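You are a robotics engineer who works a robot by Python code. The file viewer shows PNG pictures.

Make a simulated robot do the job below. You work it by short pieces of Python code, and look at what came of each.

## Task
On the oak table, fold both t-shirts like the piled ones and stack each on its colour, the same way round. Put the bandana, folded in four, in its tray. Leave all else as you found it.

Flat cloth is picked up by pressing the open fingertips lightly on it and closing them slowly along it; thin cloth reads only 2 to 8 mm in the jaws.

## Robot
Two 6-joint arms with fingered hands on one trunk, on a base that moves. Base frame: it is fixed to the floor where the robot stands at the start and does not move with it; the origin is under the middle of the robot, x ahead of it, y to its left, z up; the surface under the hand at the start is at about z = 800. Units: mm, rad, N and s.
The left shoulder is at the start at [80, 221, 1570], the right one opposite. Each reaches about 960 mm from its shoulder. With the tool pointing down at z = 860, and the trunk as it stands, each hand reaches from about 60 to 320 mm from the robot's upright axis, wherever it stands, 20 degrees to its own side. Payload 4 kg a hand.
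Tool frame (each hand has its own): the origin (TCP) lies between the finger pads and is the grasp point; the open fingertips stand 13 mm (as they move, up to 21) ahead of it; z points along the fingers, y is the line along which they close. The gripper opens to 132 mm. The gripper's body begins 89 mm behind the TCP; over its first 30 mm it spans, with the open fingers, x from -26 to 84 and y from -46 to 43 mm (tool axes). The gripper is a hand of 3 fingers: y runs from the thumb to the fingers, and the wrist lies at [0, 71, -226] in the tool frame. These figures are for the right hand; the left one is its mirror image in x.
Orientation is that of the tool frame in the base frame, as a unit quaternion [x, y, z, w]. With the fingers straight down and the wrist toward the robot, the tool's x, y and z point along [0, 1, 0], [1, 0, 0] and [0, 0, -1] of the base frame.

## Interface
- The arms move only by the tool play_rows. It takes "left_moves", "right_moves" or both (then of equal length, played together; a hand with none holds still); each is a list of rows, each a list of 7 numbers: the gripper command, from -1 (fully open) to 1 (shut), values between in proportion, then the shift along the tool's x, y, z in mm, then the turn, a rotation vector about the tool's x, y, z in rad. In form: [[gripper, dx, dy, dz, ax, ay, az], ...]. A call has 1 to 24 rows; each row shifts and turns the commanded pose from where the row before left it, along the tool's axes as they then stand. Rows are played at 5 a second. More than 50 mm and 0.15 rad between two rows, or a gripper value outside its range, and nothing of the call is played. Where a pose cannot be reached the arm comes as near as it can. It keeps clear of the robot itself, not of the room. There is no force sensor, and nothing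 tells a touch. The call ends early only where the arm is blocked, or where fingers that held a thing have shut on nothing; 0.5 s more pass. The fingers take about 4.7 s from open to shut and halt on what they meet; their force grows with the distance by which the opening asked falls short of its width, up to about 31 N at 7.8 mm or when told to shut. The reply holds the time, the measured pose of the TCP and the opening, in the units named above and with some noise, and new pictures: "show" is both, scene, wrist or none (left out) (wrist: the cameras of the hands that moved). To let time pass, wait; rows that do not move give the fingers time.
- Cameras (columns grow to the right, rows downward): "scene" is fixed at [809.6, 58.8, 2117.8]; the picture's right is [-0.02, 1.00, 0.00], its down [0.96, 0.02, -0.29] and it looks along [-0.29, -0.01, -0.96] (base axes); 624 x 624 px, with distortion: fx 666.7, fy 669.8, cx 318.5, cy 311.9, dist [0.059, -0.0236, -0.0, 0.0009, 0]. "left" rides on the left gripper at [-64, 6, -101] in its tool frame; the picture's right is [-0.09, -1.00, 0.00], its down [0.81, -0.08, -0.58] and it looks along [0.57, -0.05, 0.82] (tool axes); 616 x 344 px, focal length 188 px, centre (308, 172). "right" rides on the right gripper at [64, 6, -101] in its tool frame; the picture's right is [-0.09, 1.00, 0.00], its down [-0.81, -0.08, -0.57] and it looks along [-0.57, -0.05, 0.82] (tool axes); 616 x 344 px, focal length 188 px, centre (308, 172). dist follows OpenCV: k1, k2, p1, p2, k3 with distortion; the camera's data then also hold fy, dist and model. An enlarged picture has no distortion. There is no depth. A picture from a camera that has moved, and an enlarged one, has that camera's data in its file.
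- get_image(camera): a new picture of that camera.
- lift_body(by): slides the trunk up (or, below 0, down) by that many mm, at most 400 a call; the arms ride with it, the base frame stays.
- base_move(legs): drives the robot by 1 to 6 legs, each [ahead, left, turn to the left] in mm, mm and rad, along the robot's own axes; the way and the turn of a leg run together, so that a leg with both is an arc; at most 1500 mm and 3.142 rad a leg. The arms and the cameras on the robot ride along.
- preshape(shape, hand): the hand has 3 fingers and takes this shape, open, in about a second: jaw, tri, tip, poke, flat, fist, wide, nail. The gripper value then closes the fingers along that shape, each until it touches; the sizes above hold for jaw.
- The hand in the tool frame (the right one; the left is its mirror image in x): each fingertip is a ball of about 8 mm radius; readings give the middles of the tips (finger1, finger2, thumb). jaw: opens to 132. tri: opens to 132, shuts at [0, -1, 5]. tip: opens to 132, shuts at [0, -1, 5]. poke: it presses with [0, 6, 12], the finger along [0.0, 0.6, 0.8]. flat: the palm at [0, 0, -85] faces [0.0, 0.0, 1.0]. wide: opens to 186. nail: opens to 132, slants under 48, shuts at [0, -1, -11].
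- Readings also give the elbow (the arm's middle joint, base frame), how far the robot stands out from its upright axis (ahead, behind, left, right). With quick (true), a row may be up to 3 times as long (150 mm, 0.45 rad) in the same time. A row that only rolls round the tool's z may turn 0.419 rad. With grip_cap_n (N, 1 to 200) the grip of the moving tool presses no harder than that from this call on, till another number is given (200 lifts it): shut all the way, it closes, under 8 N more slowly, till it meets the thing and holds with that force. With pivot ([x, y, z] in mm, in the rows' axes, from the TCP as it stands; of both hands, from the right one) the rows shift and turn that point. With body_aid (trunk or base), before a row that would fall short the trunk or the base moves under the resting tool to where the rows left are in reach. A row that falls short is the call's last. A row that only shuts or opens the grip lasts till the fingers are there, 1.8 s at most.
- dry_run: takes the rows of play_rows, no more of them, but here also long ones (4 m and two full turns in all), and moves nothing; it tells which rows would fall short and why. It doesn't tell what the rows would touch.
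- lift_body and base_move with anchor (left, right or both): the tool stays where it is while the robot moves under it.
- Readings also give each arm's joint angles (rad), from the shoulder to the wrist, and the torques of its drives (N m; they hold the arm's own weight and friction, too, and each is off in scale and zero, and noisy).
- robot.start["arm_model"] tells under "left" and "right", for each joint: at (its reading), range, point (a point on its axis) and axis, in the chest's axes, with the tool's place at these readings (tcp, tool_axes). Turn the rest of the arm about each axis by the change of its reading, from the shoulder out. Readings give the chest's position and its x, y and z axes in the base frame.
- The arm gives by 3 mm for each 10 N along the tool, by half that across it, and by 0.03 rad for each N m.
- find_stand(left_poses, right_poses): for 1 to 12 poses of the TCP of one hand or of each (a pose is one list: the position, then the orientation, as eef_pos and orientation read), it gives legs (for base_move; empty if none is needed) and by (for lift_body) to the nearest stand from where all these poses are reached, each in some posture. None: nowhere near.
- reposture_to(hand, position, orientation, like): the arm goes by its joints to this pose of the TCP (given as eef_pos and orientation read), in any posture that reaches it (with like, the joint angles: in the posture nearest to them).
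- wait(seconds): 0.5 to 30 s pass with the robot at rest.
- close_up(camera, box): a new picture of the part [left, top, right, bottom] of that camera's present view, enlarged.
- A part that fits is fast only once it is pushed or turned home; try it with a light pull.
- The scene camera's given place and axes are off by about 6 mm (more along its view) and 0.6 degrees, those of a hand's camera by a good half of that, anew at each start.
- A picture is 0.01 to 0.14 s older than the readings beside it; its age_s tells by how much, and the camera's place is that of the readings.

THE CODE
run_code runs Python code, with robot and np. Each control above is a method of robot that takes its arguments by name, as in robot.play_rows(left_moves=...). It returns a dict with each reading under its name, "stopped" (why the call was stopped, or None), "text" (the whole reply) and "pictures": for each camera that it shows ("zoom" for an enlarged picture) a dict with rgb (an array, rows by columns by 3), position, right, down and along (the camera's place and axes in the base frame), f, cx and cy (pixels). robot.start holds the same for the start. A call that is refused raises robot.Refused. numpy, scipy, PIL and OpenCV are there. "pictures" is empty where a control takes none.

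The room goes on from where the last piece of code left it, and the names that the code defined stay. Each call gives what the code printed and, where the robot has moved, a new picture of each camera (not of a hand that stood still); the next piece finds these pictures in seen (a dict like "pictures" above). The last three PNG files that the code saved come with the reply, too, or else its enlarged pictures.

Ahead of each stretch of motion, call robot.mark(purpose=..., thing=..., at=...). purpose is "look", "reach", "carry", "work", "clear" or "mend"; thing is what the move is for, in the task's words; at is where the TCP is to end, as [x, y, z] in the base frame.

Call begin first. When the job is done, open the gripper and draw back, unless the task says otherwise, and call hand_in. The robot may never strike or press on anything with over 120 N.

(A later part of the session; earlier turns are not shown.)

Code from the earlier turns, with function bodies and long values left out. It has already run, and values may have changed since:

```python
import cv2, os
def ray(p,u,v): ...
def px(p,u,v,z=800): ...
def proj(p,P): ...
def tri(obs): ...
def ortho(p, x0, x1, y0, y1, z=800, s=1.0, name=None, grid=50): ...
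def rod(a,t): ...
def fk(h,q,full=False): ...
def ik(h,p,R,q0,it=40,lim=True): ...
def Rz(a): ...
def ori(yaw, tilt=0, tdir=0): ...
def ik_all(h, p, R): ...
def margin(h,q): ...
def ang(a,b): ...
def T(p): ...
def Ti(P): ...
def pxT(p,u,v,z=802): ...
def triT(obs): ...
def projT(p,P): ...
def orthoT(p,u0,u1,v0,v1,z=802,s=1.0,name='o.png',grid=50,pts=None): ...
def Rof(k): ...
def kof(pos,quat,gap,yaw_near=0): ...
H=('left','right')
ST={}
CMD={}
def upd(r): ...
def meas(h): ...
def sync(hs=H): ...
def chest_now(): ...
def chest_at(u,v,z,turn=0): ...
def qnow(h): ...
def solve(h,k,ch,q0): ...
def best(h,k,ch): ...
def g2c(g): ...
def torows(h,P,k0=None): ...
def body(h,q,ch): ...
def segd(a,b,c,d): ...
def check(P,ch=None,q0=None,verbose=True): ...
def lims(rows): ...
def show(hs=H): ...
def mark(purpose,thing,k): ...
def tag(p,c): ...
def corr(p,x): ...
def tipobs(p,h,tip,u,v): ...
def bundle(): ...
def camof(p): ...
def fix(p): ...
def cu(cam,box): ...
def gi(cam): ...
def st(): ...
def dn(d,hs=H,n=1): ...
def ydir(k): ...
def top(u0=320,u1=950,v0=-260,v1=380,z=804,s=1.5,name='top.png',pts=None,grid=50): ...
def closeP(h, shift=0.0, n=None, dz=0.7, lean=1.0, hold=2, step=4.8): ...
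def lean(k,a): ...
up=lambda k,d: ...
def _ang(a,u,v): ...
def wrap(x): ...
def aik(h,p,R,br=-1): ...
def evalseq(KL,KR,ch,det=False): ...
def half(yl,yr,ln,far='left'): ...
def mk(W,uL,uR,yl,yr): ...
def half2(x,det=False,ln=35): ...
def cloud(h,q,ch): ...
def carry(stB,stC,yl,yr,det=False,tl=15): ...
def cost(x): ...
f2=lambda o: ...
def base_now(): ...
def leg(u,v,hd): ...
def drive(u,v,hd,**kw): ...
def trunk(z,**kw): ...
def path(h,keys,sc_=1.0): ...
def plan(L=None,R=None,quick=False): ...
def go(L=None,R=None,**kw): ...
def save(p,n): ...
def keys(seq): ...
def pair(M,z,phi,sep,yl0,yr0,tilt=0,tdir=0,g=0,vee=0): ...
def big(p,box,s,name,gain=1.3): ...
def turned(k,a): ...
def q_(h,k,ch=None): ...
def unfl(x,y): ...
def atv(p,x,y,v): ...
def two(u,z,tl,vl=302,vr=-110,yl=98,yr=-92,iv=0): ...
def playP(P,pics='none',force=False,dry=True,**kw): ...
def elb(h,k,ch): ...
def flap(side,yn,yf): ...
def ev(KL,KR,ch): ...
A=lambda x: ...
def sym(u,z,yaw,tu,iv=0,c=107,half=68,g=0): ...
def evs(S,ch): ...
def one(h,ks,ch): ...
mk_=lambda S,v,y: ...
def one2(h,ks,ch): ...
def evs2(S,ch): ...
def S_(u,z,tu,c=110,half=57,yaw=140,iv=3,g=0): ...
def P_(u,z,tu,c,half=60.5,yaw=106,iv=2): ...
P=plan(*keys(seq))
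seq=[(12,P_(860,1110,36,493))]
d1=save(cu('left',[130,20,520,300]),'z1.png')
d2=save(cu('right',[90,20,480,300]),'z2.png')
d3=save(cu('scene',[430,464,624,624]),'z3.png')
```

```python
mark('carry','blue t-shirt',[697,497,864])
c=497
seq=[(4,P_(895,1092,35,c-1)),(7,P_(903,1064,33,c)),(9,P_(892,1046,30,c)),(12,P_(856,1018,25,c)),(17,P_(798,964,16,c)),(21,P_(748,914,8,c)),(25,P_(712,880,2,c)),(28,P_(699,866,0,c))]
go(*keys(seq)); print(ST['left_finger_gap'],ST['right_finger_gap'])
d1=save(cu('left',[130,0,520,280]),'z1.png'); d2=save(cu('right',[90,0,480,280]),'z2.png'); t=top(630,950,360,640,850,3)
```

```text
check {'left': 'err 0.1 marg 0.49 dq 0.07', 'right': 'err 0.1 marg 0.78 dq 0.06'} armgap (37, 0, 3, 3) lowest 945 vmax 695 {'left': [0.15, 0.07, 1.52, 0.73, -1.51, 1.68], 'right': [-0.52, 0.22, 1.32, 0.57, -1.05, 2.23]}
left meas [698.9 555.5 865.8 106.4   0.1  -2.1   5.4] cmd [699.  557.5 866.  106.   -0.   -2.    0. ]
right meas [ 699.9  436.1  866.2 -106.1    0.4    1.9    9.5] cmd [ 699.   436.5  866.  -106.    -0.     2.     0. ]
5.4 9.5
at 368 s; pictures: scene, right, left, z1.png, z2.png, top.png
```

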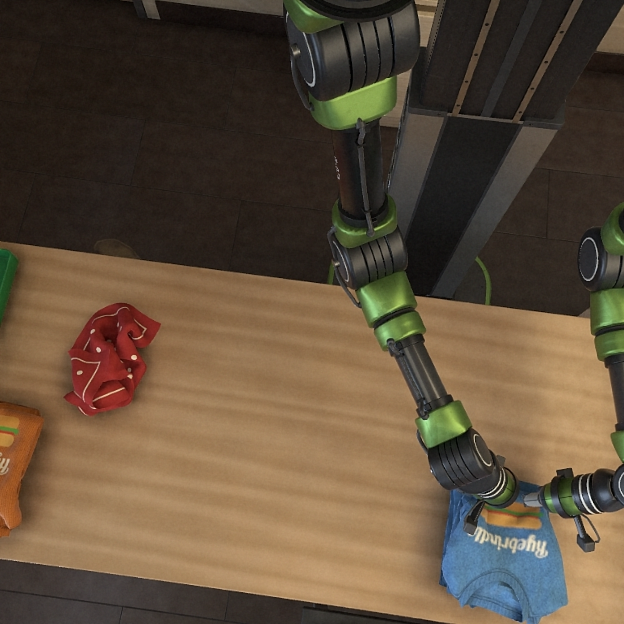

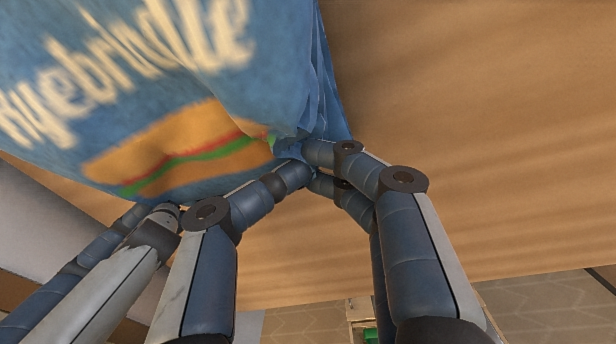

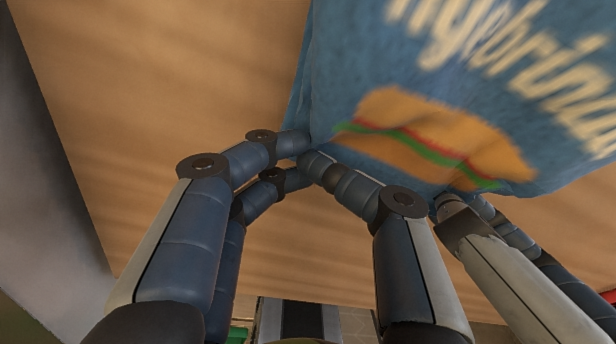

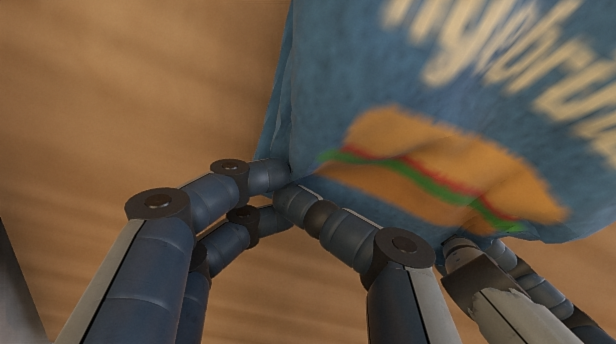

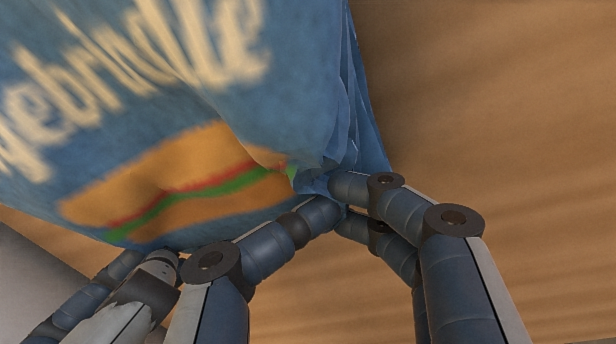

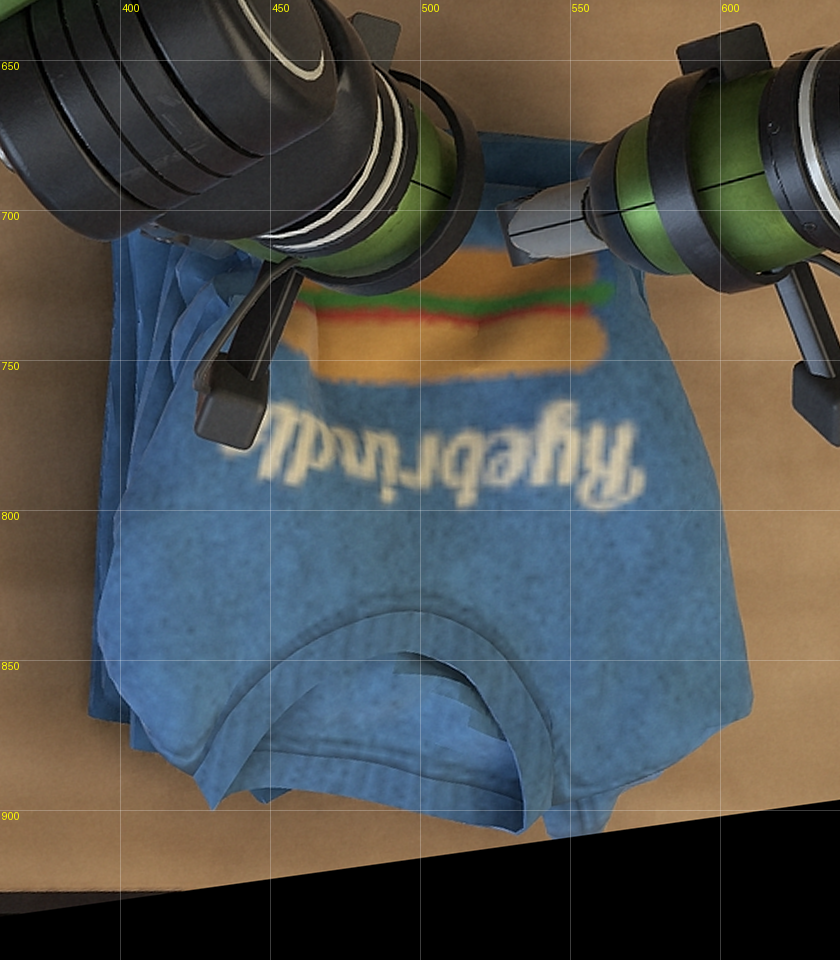

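```python
go(*keys([(4,P_(686,864,0,497))]))
mark('clear','blue t-shirt',[640,497,990])
seq=[(6,sym(683,863,106,0,0,497,72,24)),(9,sym(681,868,104,0,0,497,80,26)),(13,sym(675,915,102,4,0,497,84,26)),(19,sym(690,990,100,20,0,490,90,26))]
go(*keys(seq))
gl=gi('left'); gr=gi('right'); t=top(630,950,360,640,860,3); d1=save(cu('left',[200,0,500,200]),'z1.png'); d2=save(cu('right',[90,0,400,200]),'z2.png')
```

```text
check {'left': 'err 0.0 marg 0.49 dq 0.01', 'right': 'err 0.0 marg 0.76 dq 0.01'} armgap (38, 3, 3, 3) lowest 943 vmax 695 {'left': [0.16, 0.04, 1.55, 0.73, -1.52, 1.67], 'right': [-0.54, 0.19, 1.36, 0.56, -1.04, 2.24]}
left meas [685.9 555.5 864.3 106.4   0.1  -2.1   5.4] cmd [686.  557.5 864.  106.    0.   -2.    0. ]
right meas [ 687.2  436.2  864.4 -106.1    0.4    1.9    9.5] cmd [ 686.   436.5  864.  -106.     0.     2.     0. ]
check {'left': 'err 0.1 marg 0.34 dq 0.06', 'right': 'err 0.1 marg 0.67 dq 0.06'} armgap (38, 0, 3, 3) lowest 942 vmax 712 {'left': [0.24, -0.1, 2.02, 0.78, -1.62, 1.53], 'right': [-0.56, 0.02, 1.9, 0.37, -1.18, 2.18]}
left meas [689.9 578.1 990.5  99.9  20.   -0.1  23.5] cmd [690. 580. 990. 100.  20.   0.  26.]
right meas [690.9 400.1 990.  -99.9  20.1   0.1  25.8] cmd [ 690.  400.  990. -100.   20.    0.   26.]
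at 374 s; pictures: scene, right, left, top.png, z1.png, z2.png
```

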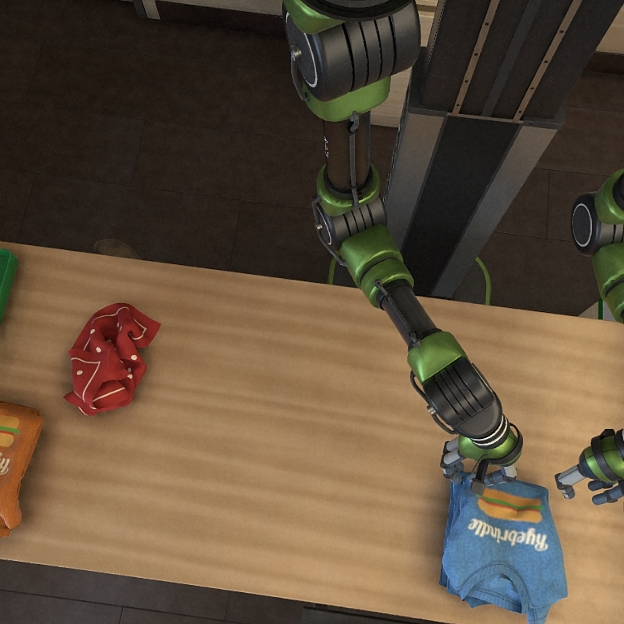

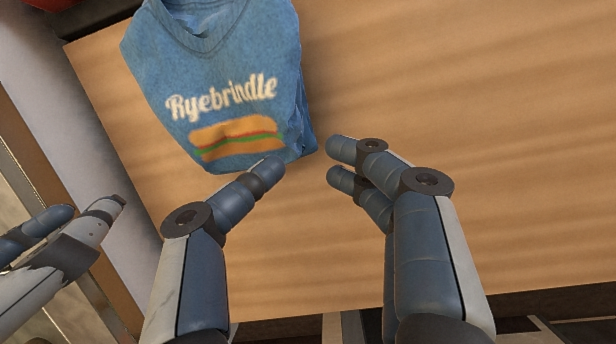

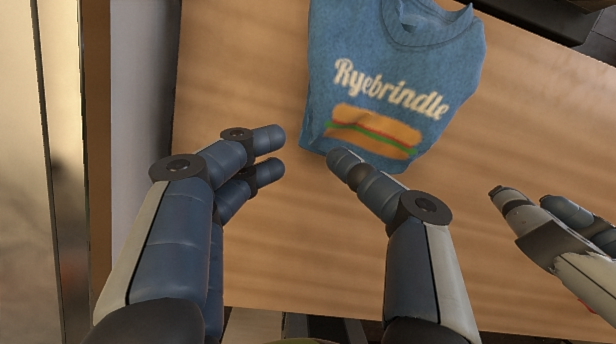

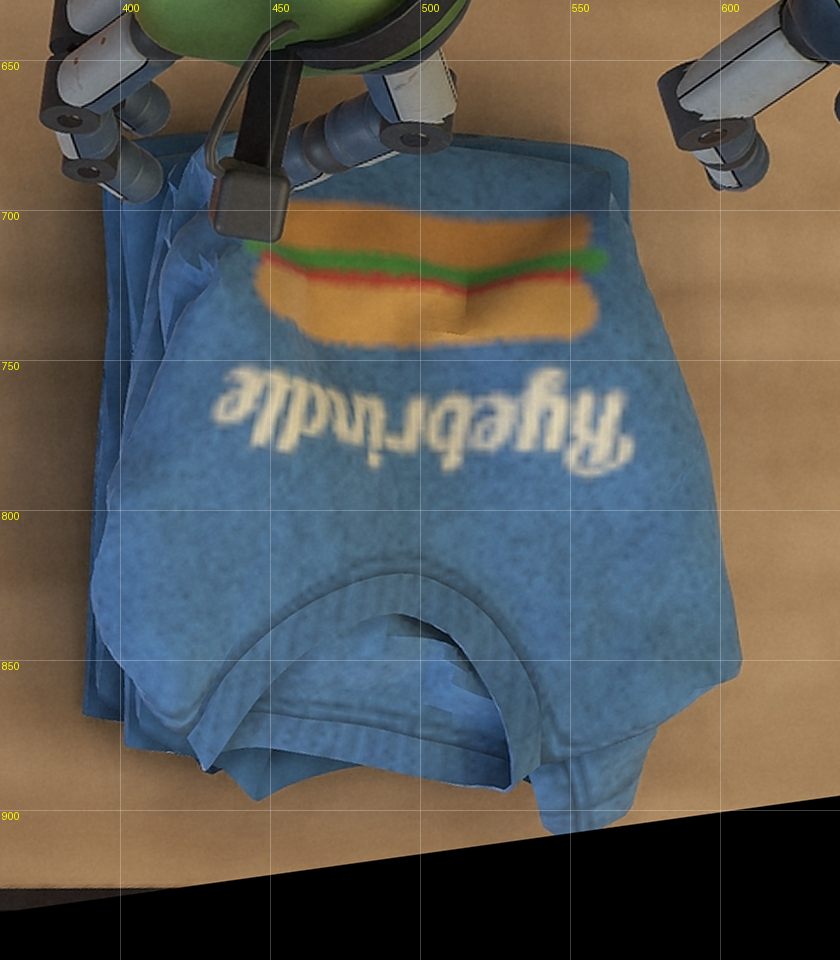

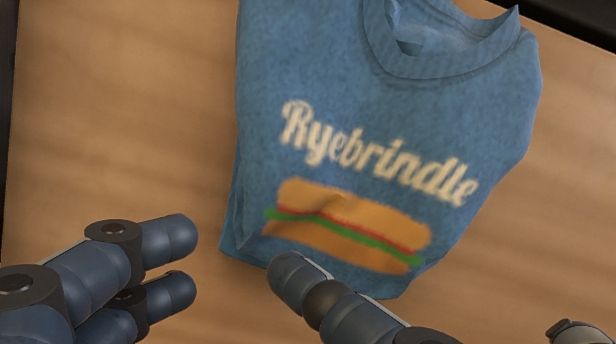

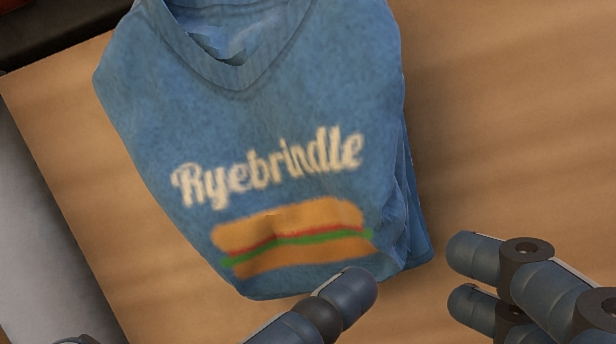

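```python
S1=save(cu('scene',[430,464,590,624]),'z3.png'); L1=save(cu('left',[280,0,510,180]),'z1.png'); R1=save(cu('right',[100,0,340,180]),'z2.png')
print(L1['rgb'].shape,R1['rgb'].shape)
```

```text
(344, 616, 3) (344, 616, 3)
at 374 s; pictures: z3.png, z1.png, z2.png
```

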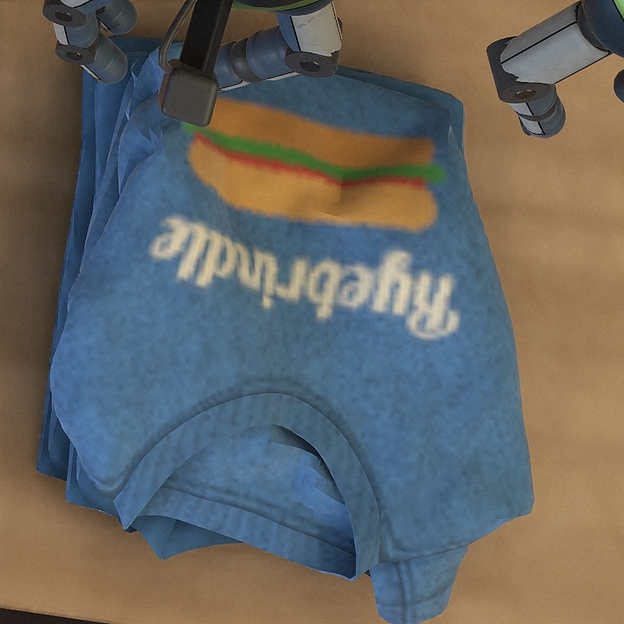

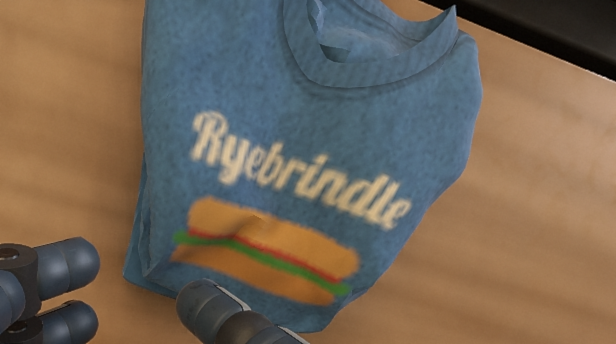

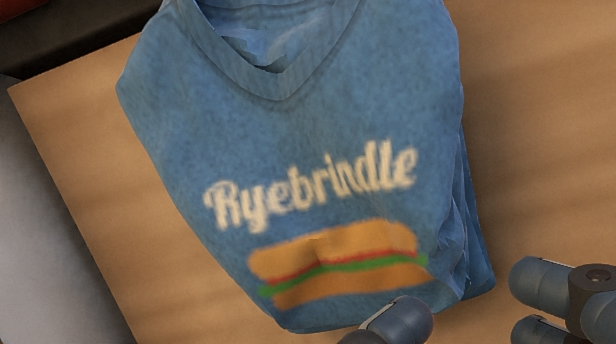

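```python
F={'lettuce L':[(S1,444,174),(L1,175,236),(R1,258,291)],'lettuce R':[(S1,184,125),(L1,350,291),(R1,427,261)],'i dot':[(S1,266,293),(L1,322,158),(R1,328,158)],
'e':[(S1,165,245),(L1,400,209),(R1,408,160)],'R':[(S1,432,320),(L1,205,124),(R1,220,196)],'collar front':[(S1,275,426),(L1,340,62),(R1,275,72)],'tipR':[(S1,125,528),(L1,455,6)],'shL':[(S1,533,511),(R1,117,88)]}
for n,o in F.items(): print(n,triT(o))
def sweep(pa,pb,u0,u1,v0,v1,zs,s=1.0,win=15):
    U,V=np.meshgrid(np.arange(u0,u1,1/s),np.arange(v0,v1,1/s),indexing='ij'); best=None; out=[]
    for z in zs:
        ims=[]
        for p in (pa,pb):
            c=projT(p,np.c_[U.ravel(),V.ravel(),np.full(U.size,z)]).astype(np.float32)
            g=cv2.cvtColor(np.ascontiguousarray(p['rgb']),cv2.COLOR_RGB2GRAY).astype(np.float32)
            im=cv2.remap(g,c[:,0].reshape(U.shape),c[:,1].reshape(U.shape),cv2.INTER_LINEAR); im=cv2.GaussianBlur(im,(0,0),0.8); ims.append(im-cv2.GaussianBlur(im,(0,0),4))
        a,b=ims; f=lambda x:cv2.GaussianBlur(x,(0,0),win/2)
        out.append(f(a*b)/np.sqrt(f(a*a)*f(b*b)+1e-6))
    out=np.array(out); return np.array(zs)[out.argmax(0)],out.max(0),U,V
Zs,Q,U,V=sweep(L1,R1,680,880,400,610,list(range(830,915,2)))
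np.set_printoptions(linewidth=200)
print(V[0,::15]); 
for i in range(0,200,15): print(int(U[i,0]),np.where(Q[i,::15]>0.45,Zs[i,::15],0))
```

```text
lettuce L (array([717.5, 553.5, 882.1]), [2.8, 2.1, 1.8])
lettuce R (array([711.5, 434.6, 889.6]), [4.4, 0.6, 2.5])
i dot (array([781.3, 477.9, 881.1]), [4.1, 1.4, 2.6])
e (array([765.2, 428.2, 895.3]), [3.2, 1.7, 1.7])
R (array([780.5, 552.6, 880.9]), [0.8, 0.3, 0.4])
collar front (array([832.4, 487.8, 881.5]), [6.3, 3.6, 4.8])
tipR (array([884.4, 425.6, 869.5]), [3.7, 3.1])
shL (array([856. , 600.3, 871.9]), [7.4, 5.2])
[400. 415. 430. 445. 460. 475. 490. 505. 520. 535. 550. 565. 580. 595.]
680 [880   0 914 860 858   0   0   0   0 848 904 902   0   0]
695 [  0   0   0 862 860 866   0   0   0 858   0   0   0   0]
710 [  0   0   0 874 868 864 862 864 872 872   0   0   0 912]
725 [  0 884   0 890 870 864 870 870 872 880 884   0   0   0]
740 [  0   0 894 892 874 868 870 874 882 886 886 886   0   0]
755 [  0 896 896 884 880 854 870 872 884 886 886 886   0 870]
770 [  0 894 896 894 844   0 872 872 900 884 886 886   0 872]
785 [  0   0 896 896 846 880 902 874 872 882 884 886   0 872]
800 [892 892 892 892 846 846 844 874 874 880 882 884   0 870]
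815 [914   0 890 890 888 888   0 874 874 876 878 880   0 870]
830 [  0   0   0 888 888   0 876 874 874   0   0   0   0   0]
845 [  0   0   0   0   0   0 874 874   0   0   0   0   0   0]
860 [0 0 0 0 0 0 0 0 0 0 0 0 0 0]
875 [  0   0   0 840   0 914   0   0   0   0   0   0   0   0]
at 374 s; pictures: none, as the robot has not moved
```

```python
mark('mend','blue t-shirt',[852,572,925])
LK=[(7,[790,580,965,100,12,0,26]),(14,[856,574,925,100,0,0,24])]; RK=[(7,[790,408,965,-100,12,0,26]),(14,[856,418,925,-100,0,0,24])]
go(LK,RK)
L1=save(cu('left',[200,60,560,330]),'z1.png'); R1=save(cu('right',[60,60,420,330]),'z2.png')
```

```text
check {'left': 'err 0.0 marg 0.39 dq 0.11', 'right': 'err 0.0 marg 0.72 dq 0.15'} armgap (64, 13, 3, 3) lowest 1004 vmax 712 {'left': [0.12, 0.56, 1.0, 0.7, -1.53, 1.59], 'right': [-0.37, 0.7, 0.75, 0.65, -1.13, 1.93]}
left meas [855.6 573.2 925.7  99.9   0.    0.   22.1] cmd [856. 574. 925. 100.   0.   0.  24.]
right meas [ 857.2  417.9  925.6 -100.     0.     0.    24.5] cmd [ 856.  418.  925. -100.    0.    0.   24.]
at 377 s; pictures: scene, right, left, z1.png, z2.png
```

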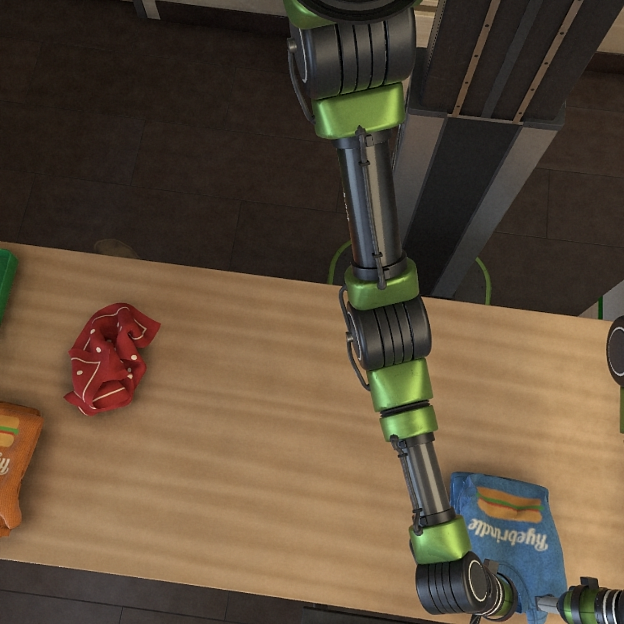

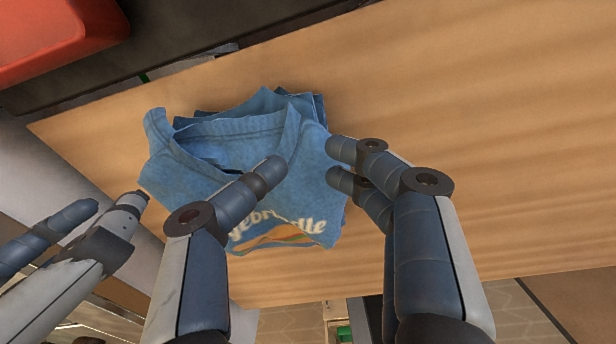

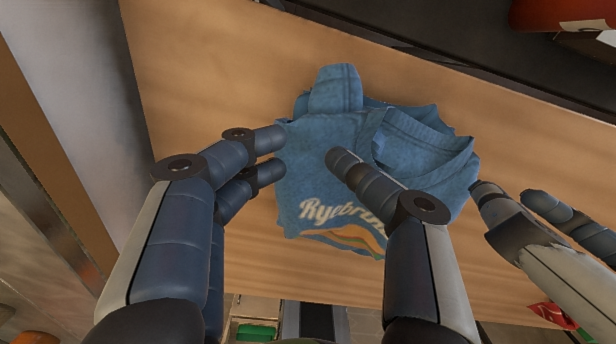

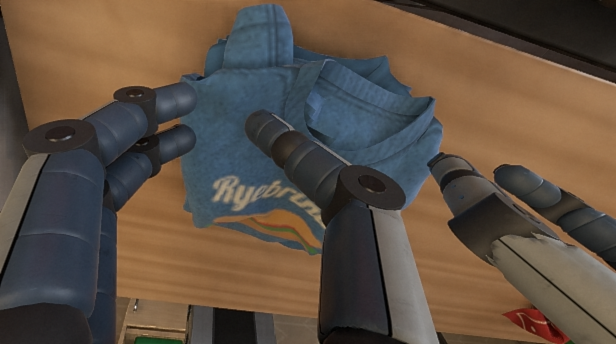

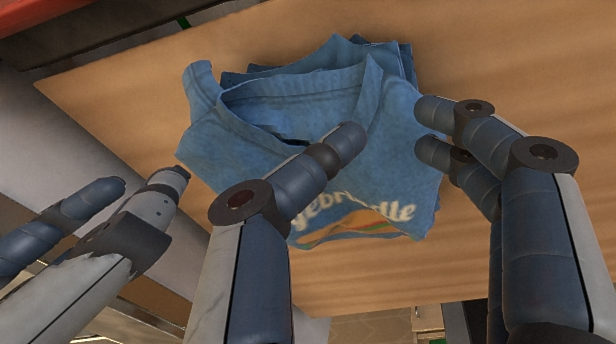

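```python
L2=save(cu('left',[270,55,490,180]),'z1.png'); R2=save(cu('right',[130,70,350,200]),'z2.png')
```

```text
at 377 s; pictures: z1.png, z2.png
```

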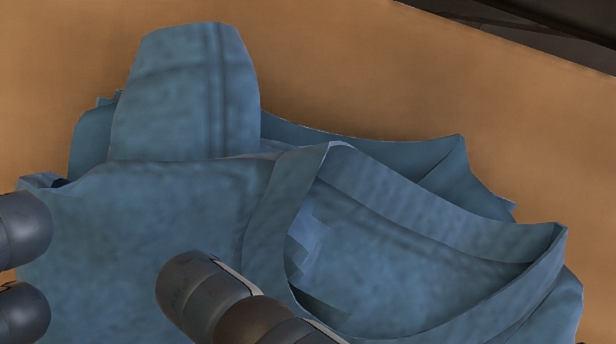

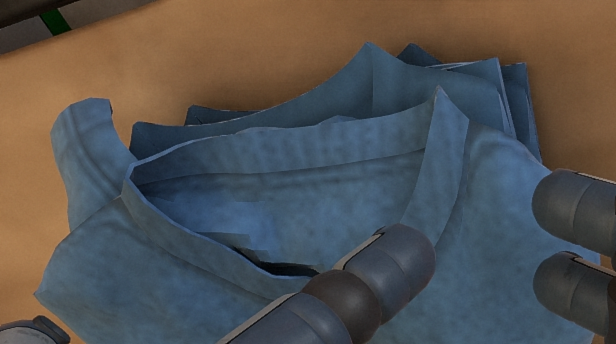

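```python
kl=lean([846,568,858,100,0,0,24],0.5); kr=lean([846,426,858,-100,0,0,24],0.5)
go(L=[(4,up(kl,32)),(7,up(kl,8)),(9,kl)],R=[(4,up(kr,32)),(7,up(kr,8)),(9,kr)]); st()
L2=save(cu('left',[190,70,430,230]),'z1.png'); R2=save(cu('right',[190,70,430,230]),'z2.png')
```

```text
check {'left': 'err 0.1 marg 0.49 dq 0.05', 'right': 'err 57.0 marg 0.13 dq 0.13'} armgap (48, 6, 3, 3) lowest 937 vmax 703 {'left': [0.11, 0.57, 0.78, 0.7, -1.37, 1.47], 'right': [-0.39, 0.89, 0.17, 0.81, -0.82, 1.65]}
Traceback (most recent call last):
  File "code154", line 2, in <module>
    go(L=[(4,up(kl,32)),(7,up(kl,8)),(9,kl)],R=[(4,up(kr,32)),(7,up(kr,8)),(9,kr)]); st()
    ~~^^^^^^^^^^^^^^^^^^^^^^^^^^^^^^^^^^^^^^^^^^^^^^^^^^^^^^^^^^^^^^^^^^^^^^^^^^^^^
  File "code56", line 11, in go
    def go(L=None,R=None,**kw): return playP(plan(L,R,kw.get('quick',False)),**kw)
                                       ~~~~~^^^^^^^^^^^^^^^^^^^^^^^^^^^^^^^^^^^^^^
  File "code114", line 8, in playP
    if not ok and not force: raise Exception('not reachable')
                             ^^^^^^^^^^^^^^^^^^^^^^^^^^^^^^^^
Exception: not reachable
at 377 s; pictures: none, as the robot has not moved
```

```python
go(L=[(4,up(kl,58))],R=[(4,up(kr,58))]); trunk(1446)
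go(L=[(3,kl)],R=[(3,kr)]); st()
L2=save(cu('left',[190,70,430,230]),'z1.png'); R2=save(cu('right',[190,70,430,230]),'z2.png')
```

```text
check {'left': 'err 0.0 marg 0.47 dq 0.03', 'right': 'err 0.0 marg 0.74 dq 0.04'} armgap (48, 3, 3, 3) lowest 995 vmax 704 {'left': [0.11, 0.51, 1.04, 0.69, -1.53, 1.6], 'right': [-0.39, 0.67, 0.77, 0.64, -1.12, 1.95]}
left meas [846.1 566.9 916.5  99.9  -0.2   0.3  22.1] cmd [846.  568.  916.  100.   -0.1   0.5  24. ]
right meas [847.6 425.5 916.7 -99.8   0.1  -0.6  24.5] cmd [ 846.   426.   916.  -100.    -0.1   -0.5   24. ]
chest [244.6, 319.9, 1446.6] None
check {'left': 'err 0.0 marg 0.49 dq 0.05', 'right': 'err 0.1 marg 0.67 dq 0.06'} armgap (47, 0, 3, 3) lowest 937 vmax 698 {'left': [0.11, 0.52, 1.0, 0.69, -1.5, 1.58], 'right': [-0.39, 0.69, 0.7, 0.65, -1.08, 1.92]}
left meas [846.8 567.2 863.5 100.2   0.3   0.4  24.1] cmd [846.  568.  858.  100.   -0.1   0.5  24. ]
right meas [846.5 425.9 862.  -99.8   0.1  -0.6  25.2] cmd [ 846.   426.   858.  -100.    -0.1   -0.5   24. ]
  left dz 5.5 z 863.5 gap 24.1 [[-12.5, 20.3, 4.9], [11.6, 20.0, 5.2], [0.6, -20.2, 4.0]] [0.04, 10.56, -0.33, 2.9, -0.78, 0.15, -0.02]
  right dz 4.0 z 862.0 gap 25.2 [[11.3, 20.3, 4.6], [-11.6, 18.9, 3.8], [0.4, -21.2, 3.8]] [-4.8, 15.52, -1.97, 5.32, 0.44, -0.51, 0.13]
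at 381 s; pictures: scene, right, left, z1.png, z2.png
```

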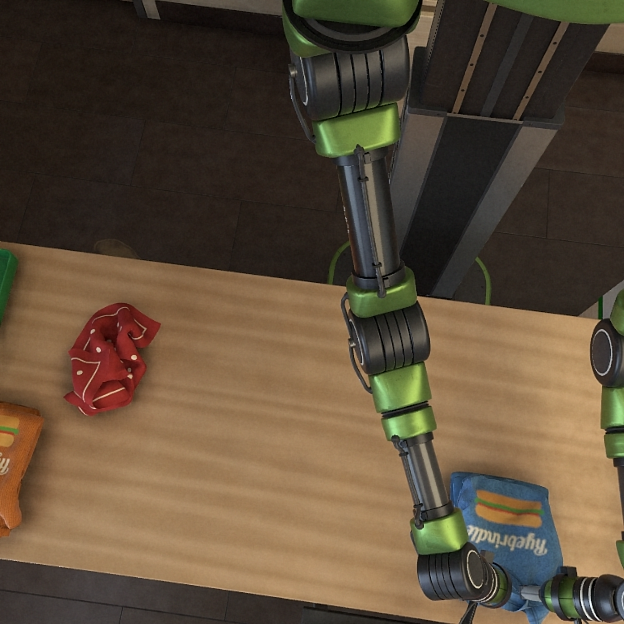

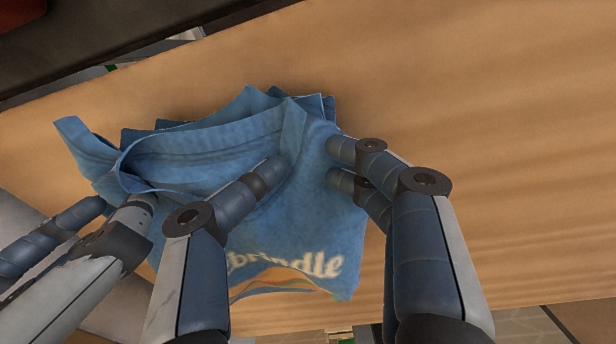

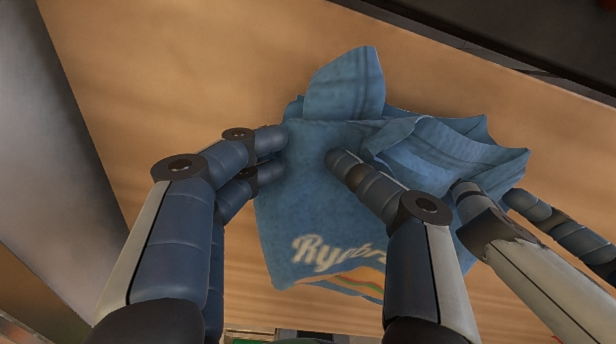

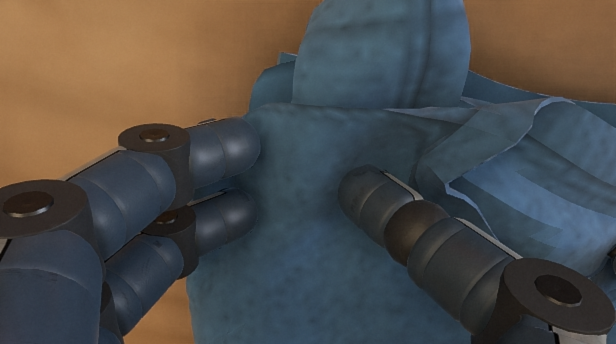

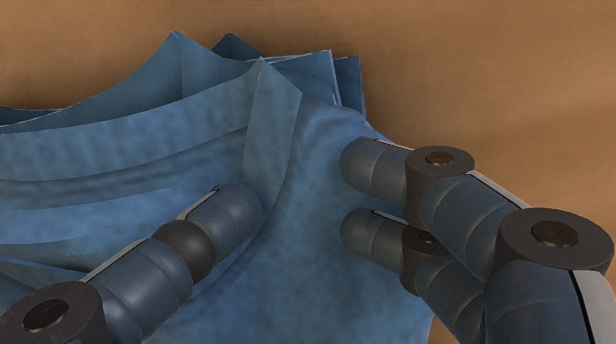

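```python
CMD['left'][2]=860.5; CMD['right'][2]=859.3
rows={h:closeP(h,-3,n=6,dz=0,lean=0,hold=3) for h in H}; CMD['left'][2]=CMD['right'][2]=858
playP(rows); st()
kl=CMD['left'].copy(); kr=CMD['right'].copy()
Q_=lambda u,z,tu,half=68,c=497,iv=1,yaw=100,g=0:sym(u,z,yaw,tu,iv,c,half,g)
seq=[(4,Q_(840,900,3)),(9,Q_(805,965,14)),(14,Q_(745,1010,26)),(18,Q_(690,1018,34))]
go(*keys(seq)); print(ST['left_finger_gap'],ST['right_finger_gap'])
t=top(600,950,360,640,852,2.6); L2=save(cu('left',[150,0,560,260]),'z1.png'); R2=save(cu('right',[60,0,470,260]),'z2.png')
```

```text
check {'left': 'err 0.0 marg 0.51 dq 0.05', 'right': 'err 0.0 marg 0.63 dq 0.07'} armgap (42, 8, 3, 3) lowest 938 vmax 697 {'left': [0.11, 0.53, 0.99, 0.69, -1.49, 1.58], 'right': [-0.39, 0.71, 0.67, 0.66, -1.06, 1.91]}
left meas [847.2 565.9 862.  100.    0.2   0.7   9.5] cmd [846.5 565.  860.5 100.   -0.1   0.5   0. ]
right meas [ 846.6  428.   861.2 -100.1   -0.1   -0.5   14.6] cmd [ 846.5  429.   859.3 -100.    -0.1   -0.5    0. ]
  left dz 1.5 z 862.0 gap 9.5 [[-12.0, 7.2, 3.2], [12.2, 6.8, 3.4], [-0.1, -5.1, -0.8]] [-0.18, 14.78, -0.27, 5.18, 0.21, 0.12, 0.01]
  right dz 1.9 z 861.2 gap 14.6 [[11.5, 7.9, 2.5], [-12.2, 10.0, 1.9], [0.2, -6.5, -0.5]] [-4.34, 19.18, -2.12, 7.5, 0.53, -0.46, 0.08]
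check {'left': 'err 0.1 marg 0.32 dq 0.10', 'right': 'err 0.0 marg 0.51 dq 0.11'} armgap (44, 0, 3, 3) lowest 948 vmax 701 {'left': [0.24, -0.2, 2.25, 0.85, -1.53, 1.48], 'right': [-0.69, -0.01, 2.06, 0.18, -1.1, 2.23]}
left meas [ 690.4  564.  1017.   100.1   34.    -0.8    8.8] cmd [ 690.  565. 1018.  100.   34.   -1.    0.]
right meas [ 690.2  429.1 1017.5 -100.1   33.9    0.9   13.6] cmd [ 690.  429. 1018. -100.   34.    1.    0.]
8.8 13.6
at 389 s; pictures: scene, right, left, top.png, z1.png, z2.png
```

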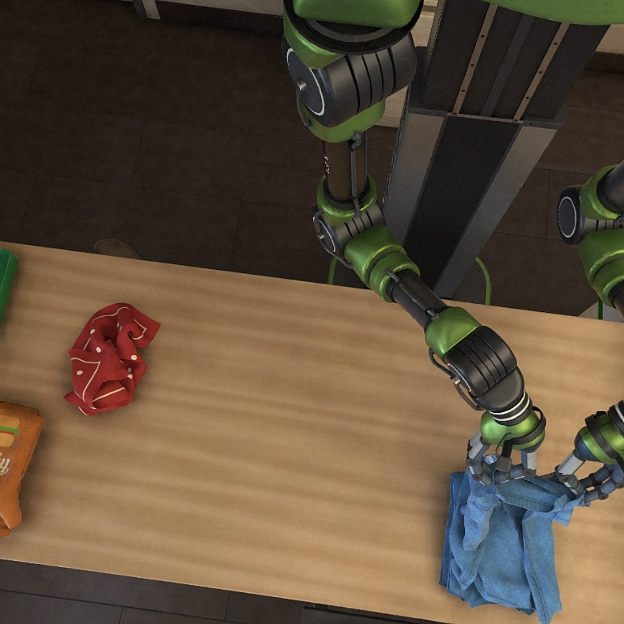

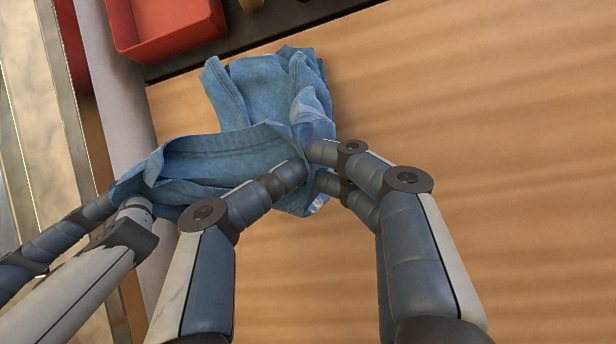

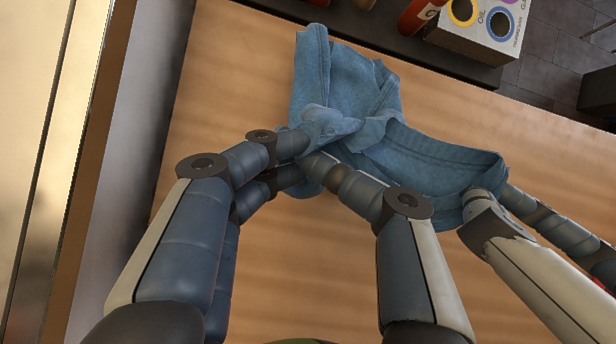

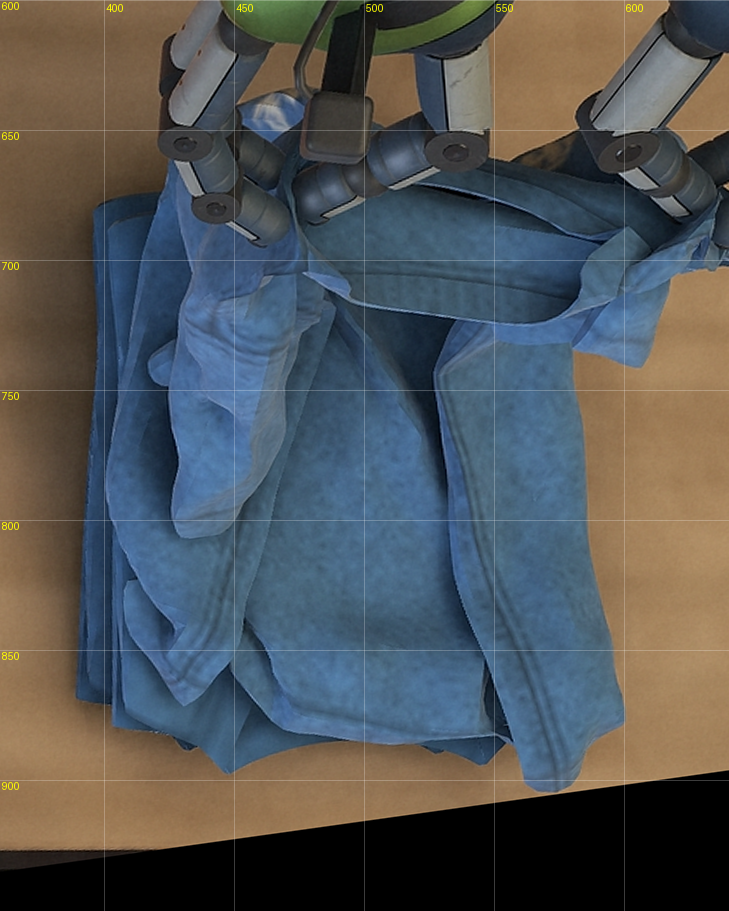

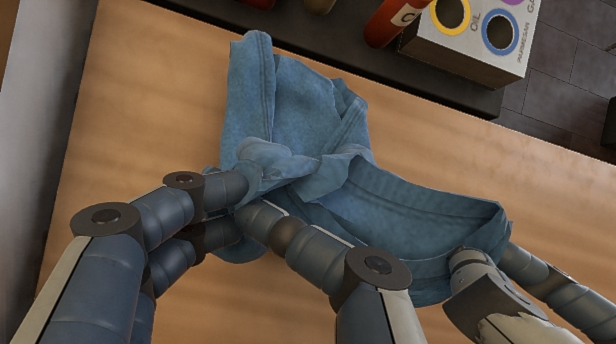

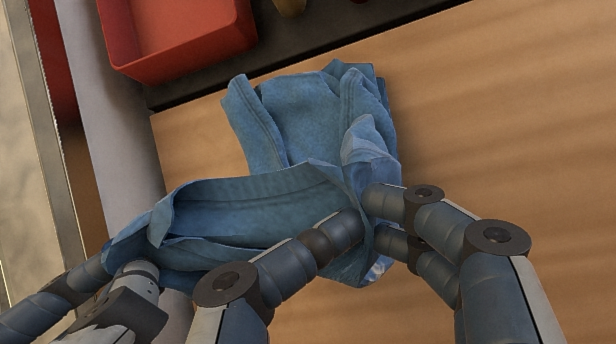

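```python
fs=sorted([f for f in os.listdir('.') if f.endswith('.png')],key=lambda f:os.path.getmtime(f)); print(os.getcwd(),len(fs)); print(fs[:400])
```

```text
/workdir/runs/start0 20
['o_scene.png', 'o_right.png', 'o_left.png', 'p_blue.png', 'p_orange.png', 'p_orange2.png', 'z.png', 'p.png', 't.png', 'o.png', 'a.png', 'b.png', 'c.png', 'l.png', 'r.png', 'lr.png', 'z3.png', 'top.png', 'z1.png', 'z2.png']
at 389 s; pictures: none, as the robot has not moved
```

```python
O1=save(cu('scene',[0,395,150,545]),'z1.png'); gr=gi('right'); gl=gi('left'); print(projT(gr,[[780,-470,850]]),projT(gl,[[780,-470,850]]))
```

```text
[[1513.9 -229.7]] [[719.1 220.4]]
at 389 s; pictures: z1.png
```

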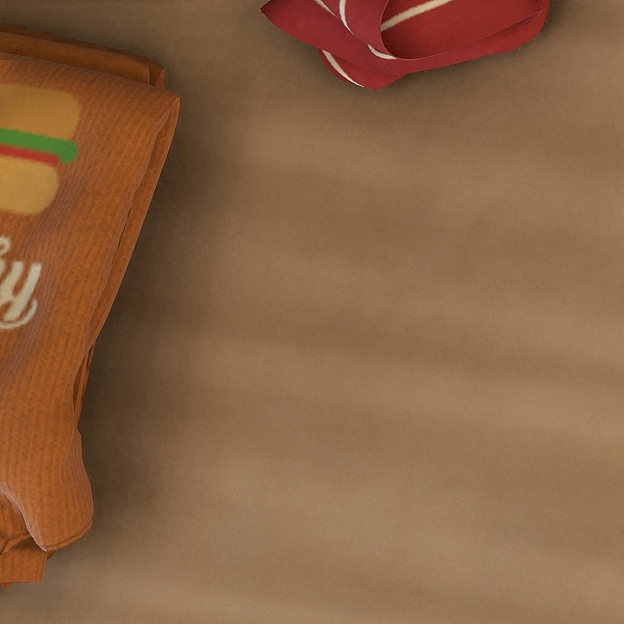

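```python
for ub in (200,150,100):
  for cz in (1446,1500):
    S=[Q_(640,935,44),Q_(560,880,52),Q_(532,836,58),Q_(500,836,30,g=20),Q_(465,838,5,g=20),Q_(470,900,5,g=20)]
    c_=chest_at(ub,348,cz,0.6); print(ub,cz,[(round(one2('left',[a],c_),2),round(one2('right',[b],c_),2)) for a,b in S])
```

```text
200 1446 [(np.float64(0.06), np.float64(0.49)), (np.float64(-0.31), np.float64(-0.1)), (np.float64(-0.32), -0.5), (np.float64(-0.31), np.float64(0.08)), (np.float64(-0.06), np.float64(0.37)), (np.float64(-0.05), np.float64(0.34))]
200 1500 [(np.float64(0.07), np.float64(0.33)), (np.float64(-0.25), -0.5), (np.float64(-0.32), -0.5), (np.float64(-0.26), np.float64(-0.03)), (np.float64(-0.04), np.float64(0.43)), (np.float64(-0.05), np.float64(0.38))]
150 1446 [(np.float64(0.17), np.float64(0.45)), (np.float64(-0.07), np.float64(0.13)), (np.float64(-0.19), -0.5), (np.float64(-0.07), np.float64(0.38)), (np.float64(0.08), np.float64(0.5)), (np.float64(0.09), np.float64(0.47))]
150 1500 [(np.float64(0.17), np.float64(0.34)), (np.float64(-0.03), np.float64(-0.05)), (np.float64(-0.11), -0.5), (np.float64(-0.04), np.float64(0.3)), (np.float64(0.1), np.float64(0.49)), (np.float64(0.09), np.float64(0.49))]
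100 1446 [(np.float64(0.31), np.float64(0.46)), (np.float64(0.08), np.float64(0.18)), (np.float64(0.01), -0.5), (np.float64(0.08), np.float64(0.46)), (np.float64(0.19), np.float64(0.45)), (np.float64(0.21), np.float64(0.44))]
100 1500 [(np.float64(0.31), np.float64(0.36)), (np.float64(0.1), np.float64(0.03)), (np.float64(0.06), -0.5), (np.float64(0.1), np.float64(0.31)), (np.float64(0.2), np.float64(0.44)), (np.float64(0.2), np.float64(0.44))]
at 389 s; pictures: none, as the robot has not moved
```

```python
mark('mend','blue t-shirt',[528,497,836])
go(*keys([(6,Q_(652,950,40,yaw=98))]))
u0,v0,h0=base_now(); drive(u0-108,v0+20,h0); CMD['left'][6]=CMD['right'][6]=0
go(*keys([(4,Q_(534,890,47,yaw=95,half=70)),(9,Q_(526,838,52,yaw=93,half=72))])); print(ST['left_finger_gap'],ST['right_finger_gap'])
t=top(420,930,340,660,830,2.0); L2=save(cu('left',[150,0,560,260]),'z1.png'); R2=save(cu('right',[60,0,470,260]),'z2.png')
```

```text
check {'left': 'err 0.0 marg 0.33 dq 0.06', 'right': 'err 0.0 marg 0.52 dq 0.05'} armgap (48, 0, 3, 3) lowest 1000 vmax 701 {'left': [0.3, -0.39, 2.16, 0.94, -1.34, 1.12], 'right': [-0.8, -0.17, 1.98, 0.06, -0.79, 2.24]}
left meas [652.8 564.5 950.3  98.3  39.8  -0.7   8.8] cmd [652. 565. 950.  98.  40.  -1.   0.]
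right meas [651.2 428.9 949.3 -98.1  39.9   1.   13.6] cmd [652. 429. 950. -98.  40.   1.   0.]
base [ 88.  361.1   0.8] None
left meas [542.5 585.5 949.9  98.7  39.8  -0.6   8.8] cmd [542.5 585.5 949.9  98.7  39.8  -0.6   0. ]
right meas [541.7 450.  949.5 -97.9  39.9   1.2  13.6] cmd [541.7 450.  949.5 -97.9  39.9   1.2   0. ]
check {'left': 'err 0.0 marg 0.45 dq 0.09', 'right': 'err 0.0 marg 0.62 dq 0.08'} armgap (48, 0, 3, 3) lowest 869 vmax 713 {'left': [0.29, -0.46, 1.78, 1.19, -1.06, 0.47], 'right': [-0.86, -0.26, 1.64, -0.19, -0.27, 2.29]}
Traceback (most recent call last):
  File "code160", line 4, in <module>
    go(*keys([(4,Q_(534,890,47,yaw=95,half=70)),(9,Q_(526,838,52,yaw=93,half=72))])); print(ST['left_finger_gap'],ST['right_finger_gap'])
    ~~^^^^^^^^^^^^^^^^^^^^^^^^^^^^^^^^^^^^^^^^^^^^^^^^^^^^^^^^^^^^^^^^^^^^^^^^^^^^^^
  File "code56", line 11, in go
    def go(L=None,R=None,**kw): return playP(plan(L,R,kw.get('quick',False)),**kw)
                                       ~~~~~^^^^^^^^^^^^^^^^^^^^^^^^^^^^^^^^^^^^^^
  File "code114", line 12, in playP
    if not dr.startswith('every'): raise Exception('dry run: '+dr[:600])
                                   ^^^^^^^^^^^^^^^^^^^^^^^^^^^^^^^^^^^^^
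Exception: dry run: left hand would fall short: row 1, 2, 3, 4, 5, 6, 7, 8, 9 (row 1: the arm would meet the robot's body; short by 12.0 mm and 0.035 rad; the last pose is in reach with the trunk moved by 100.0 mm; with body_aid the robot looks for a place from which the rows are in reach)
left fingertips at the last pose, as now bent (base frame): [[598.0, 510.0, 846.0], [583.0, 510.0, 827.0], [586.0, 500.0, 839.0]]
right fingertips at the last pose, as now bent (base frame): [[579.0, 352.0, 846.0], [565.0, 353.0, 826.0], [572.0, 368.0, 839.0]]
at 393 s; pictures: scene, right, left
```

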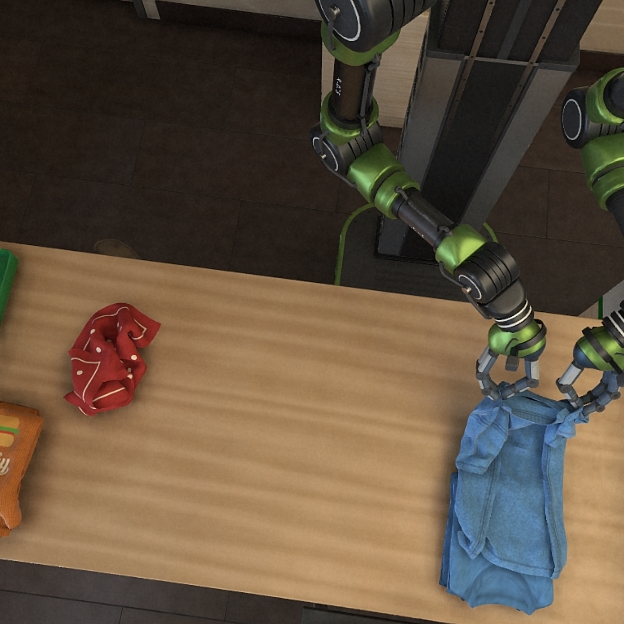

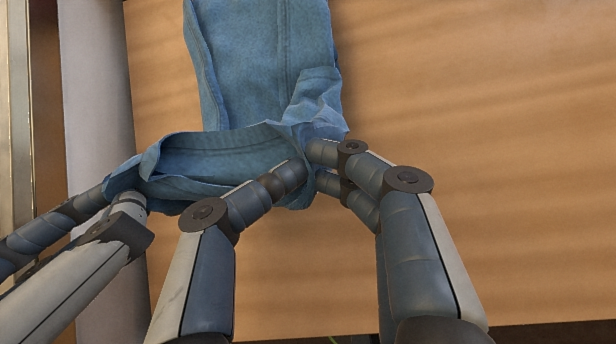

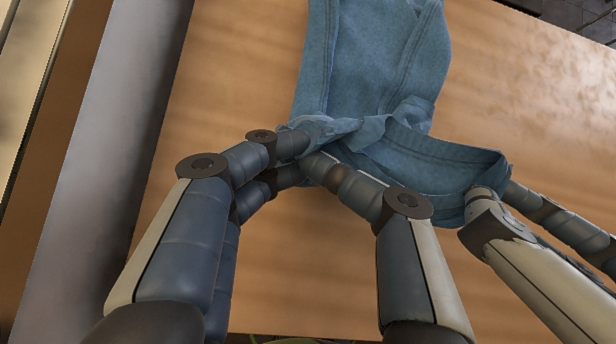

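```python
t=top(480,930,350,660,848,2.2); L2=save(cu('left',[230,0,560,220]),'z1.png'); R2=save(cu('right',[100,0,430,220]),'z2.png')
```

```text
at 393 s; pictures: top.png, z1.png, z2.png
```

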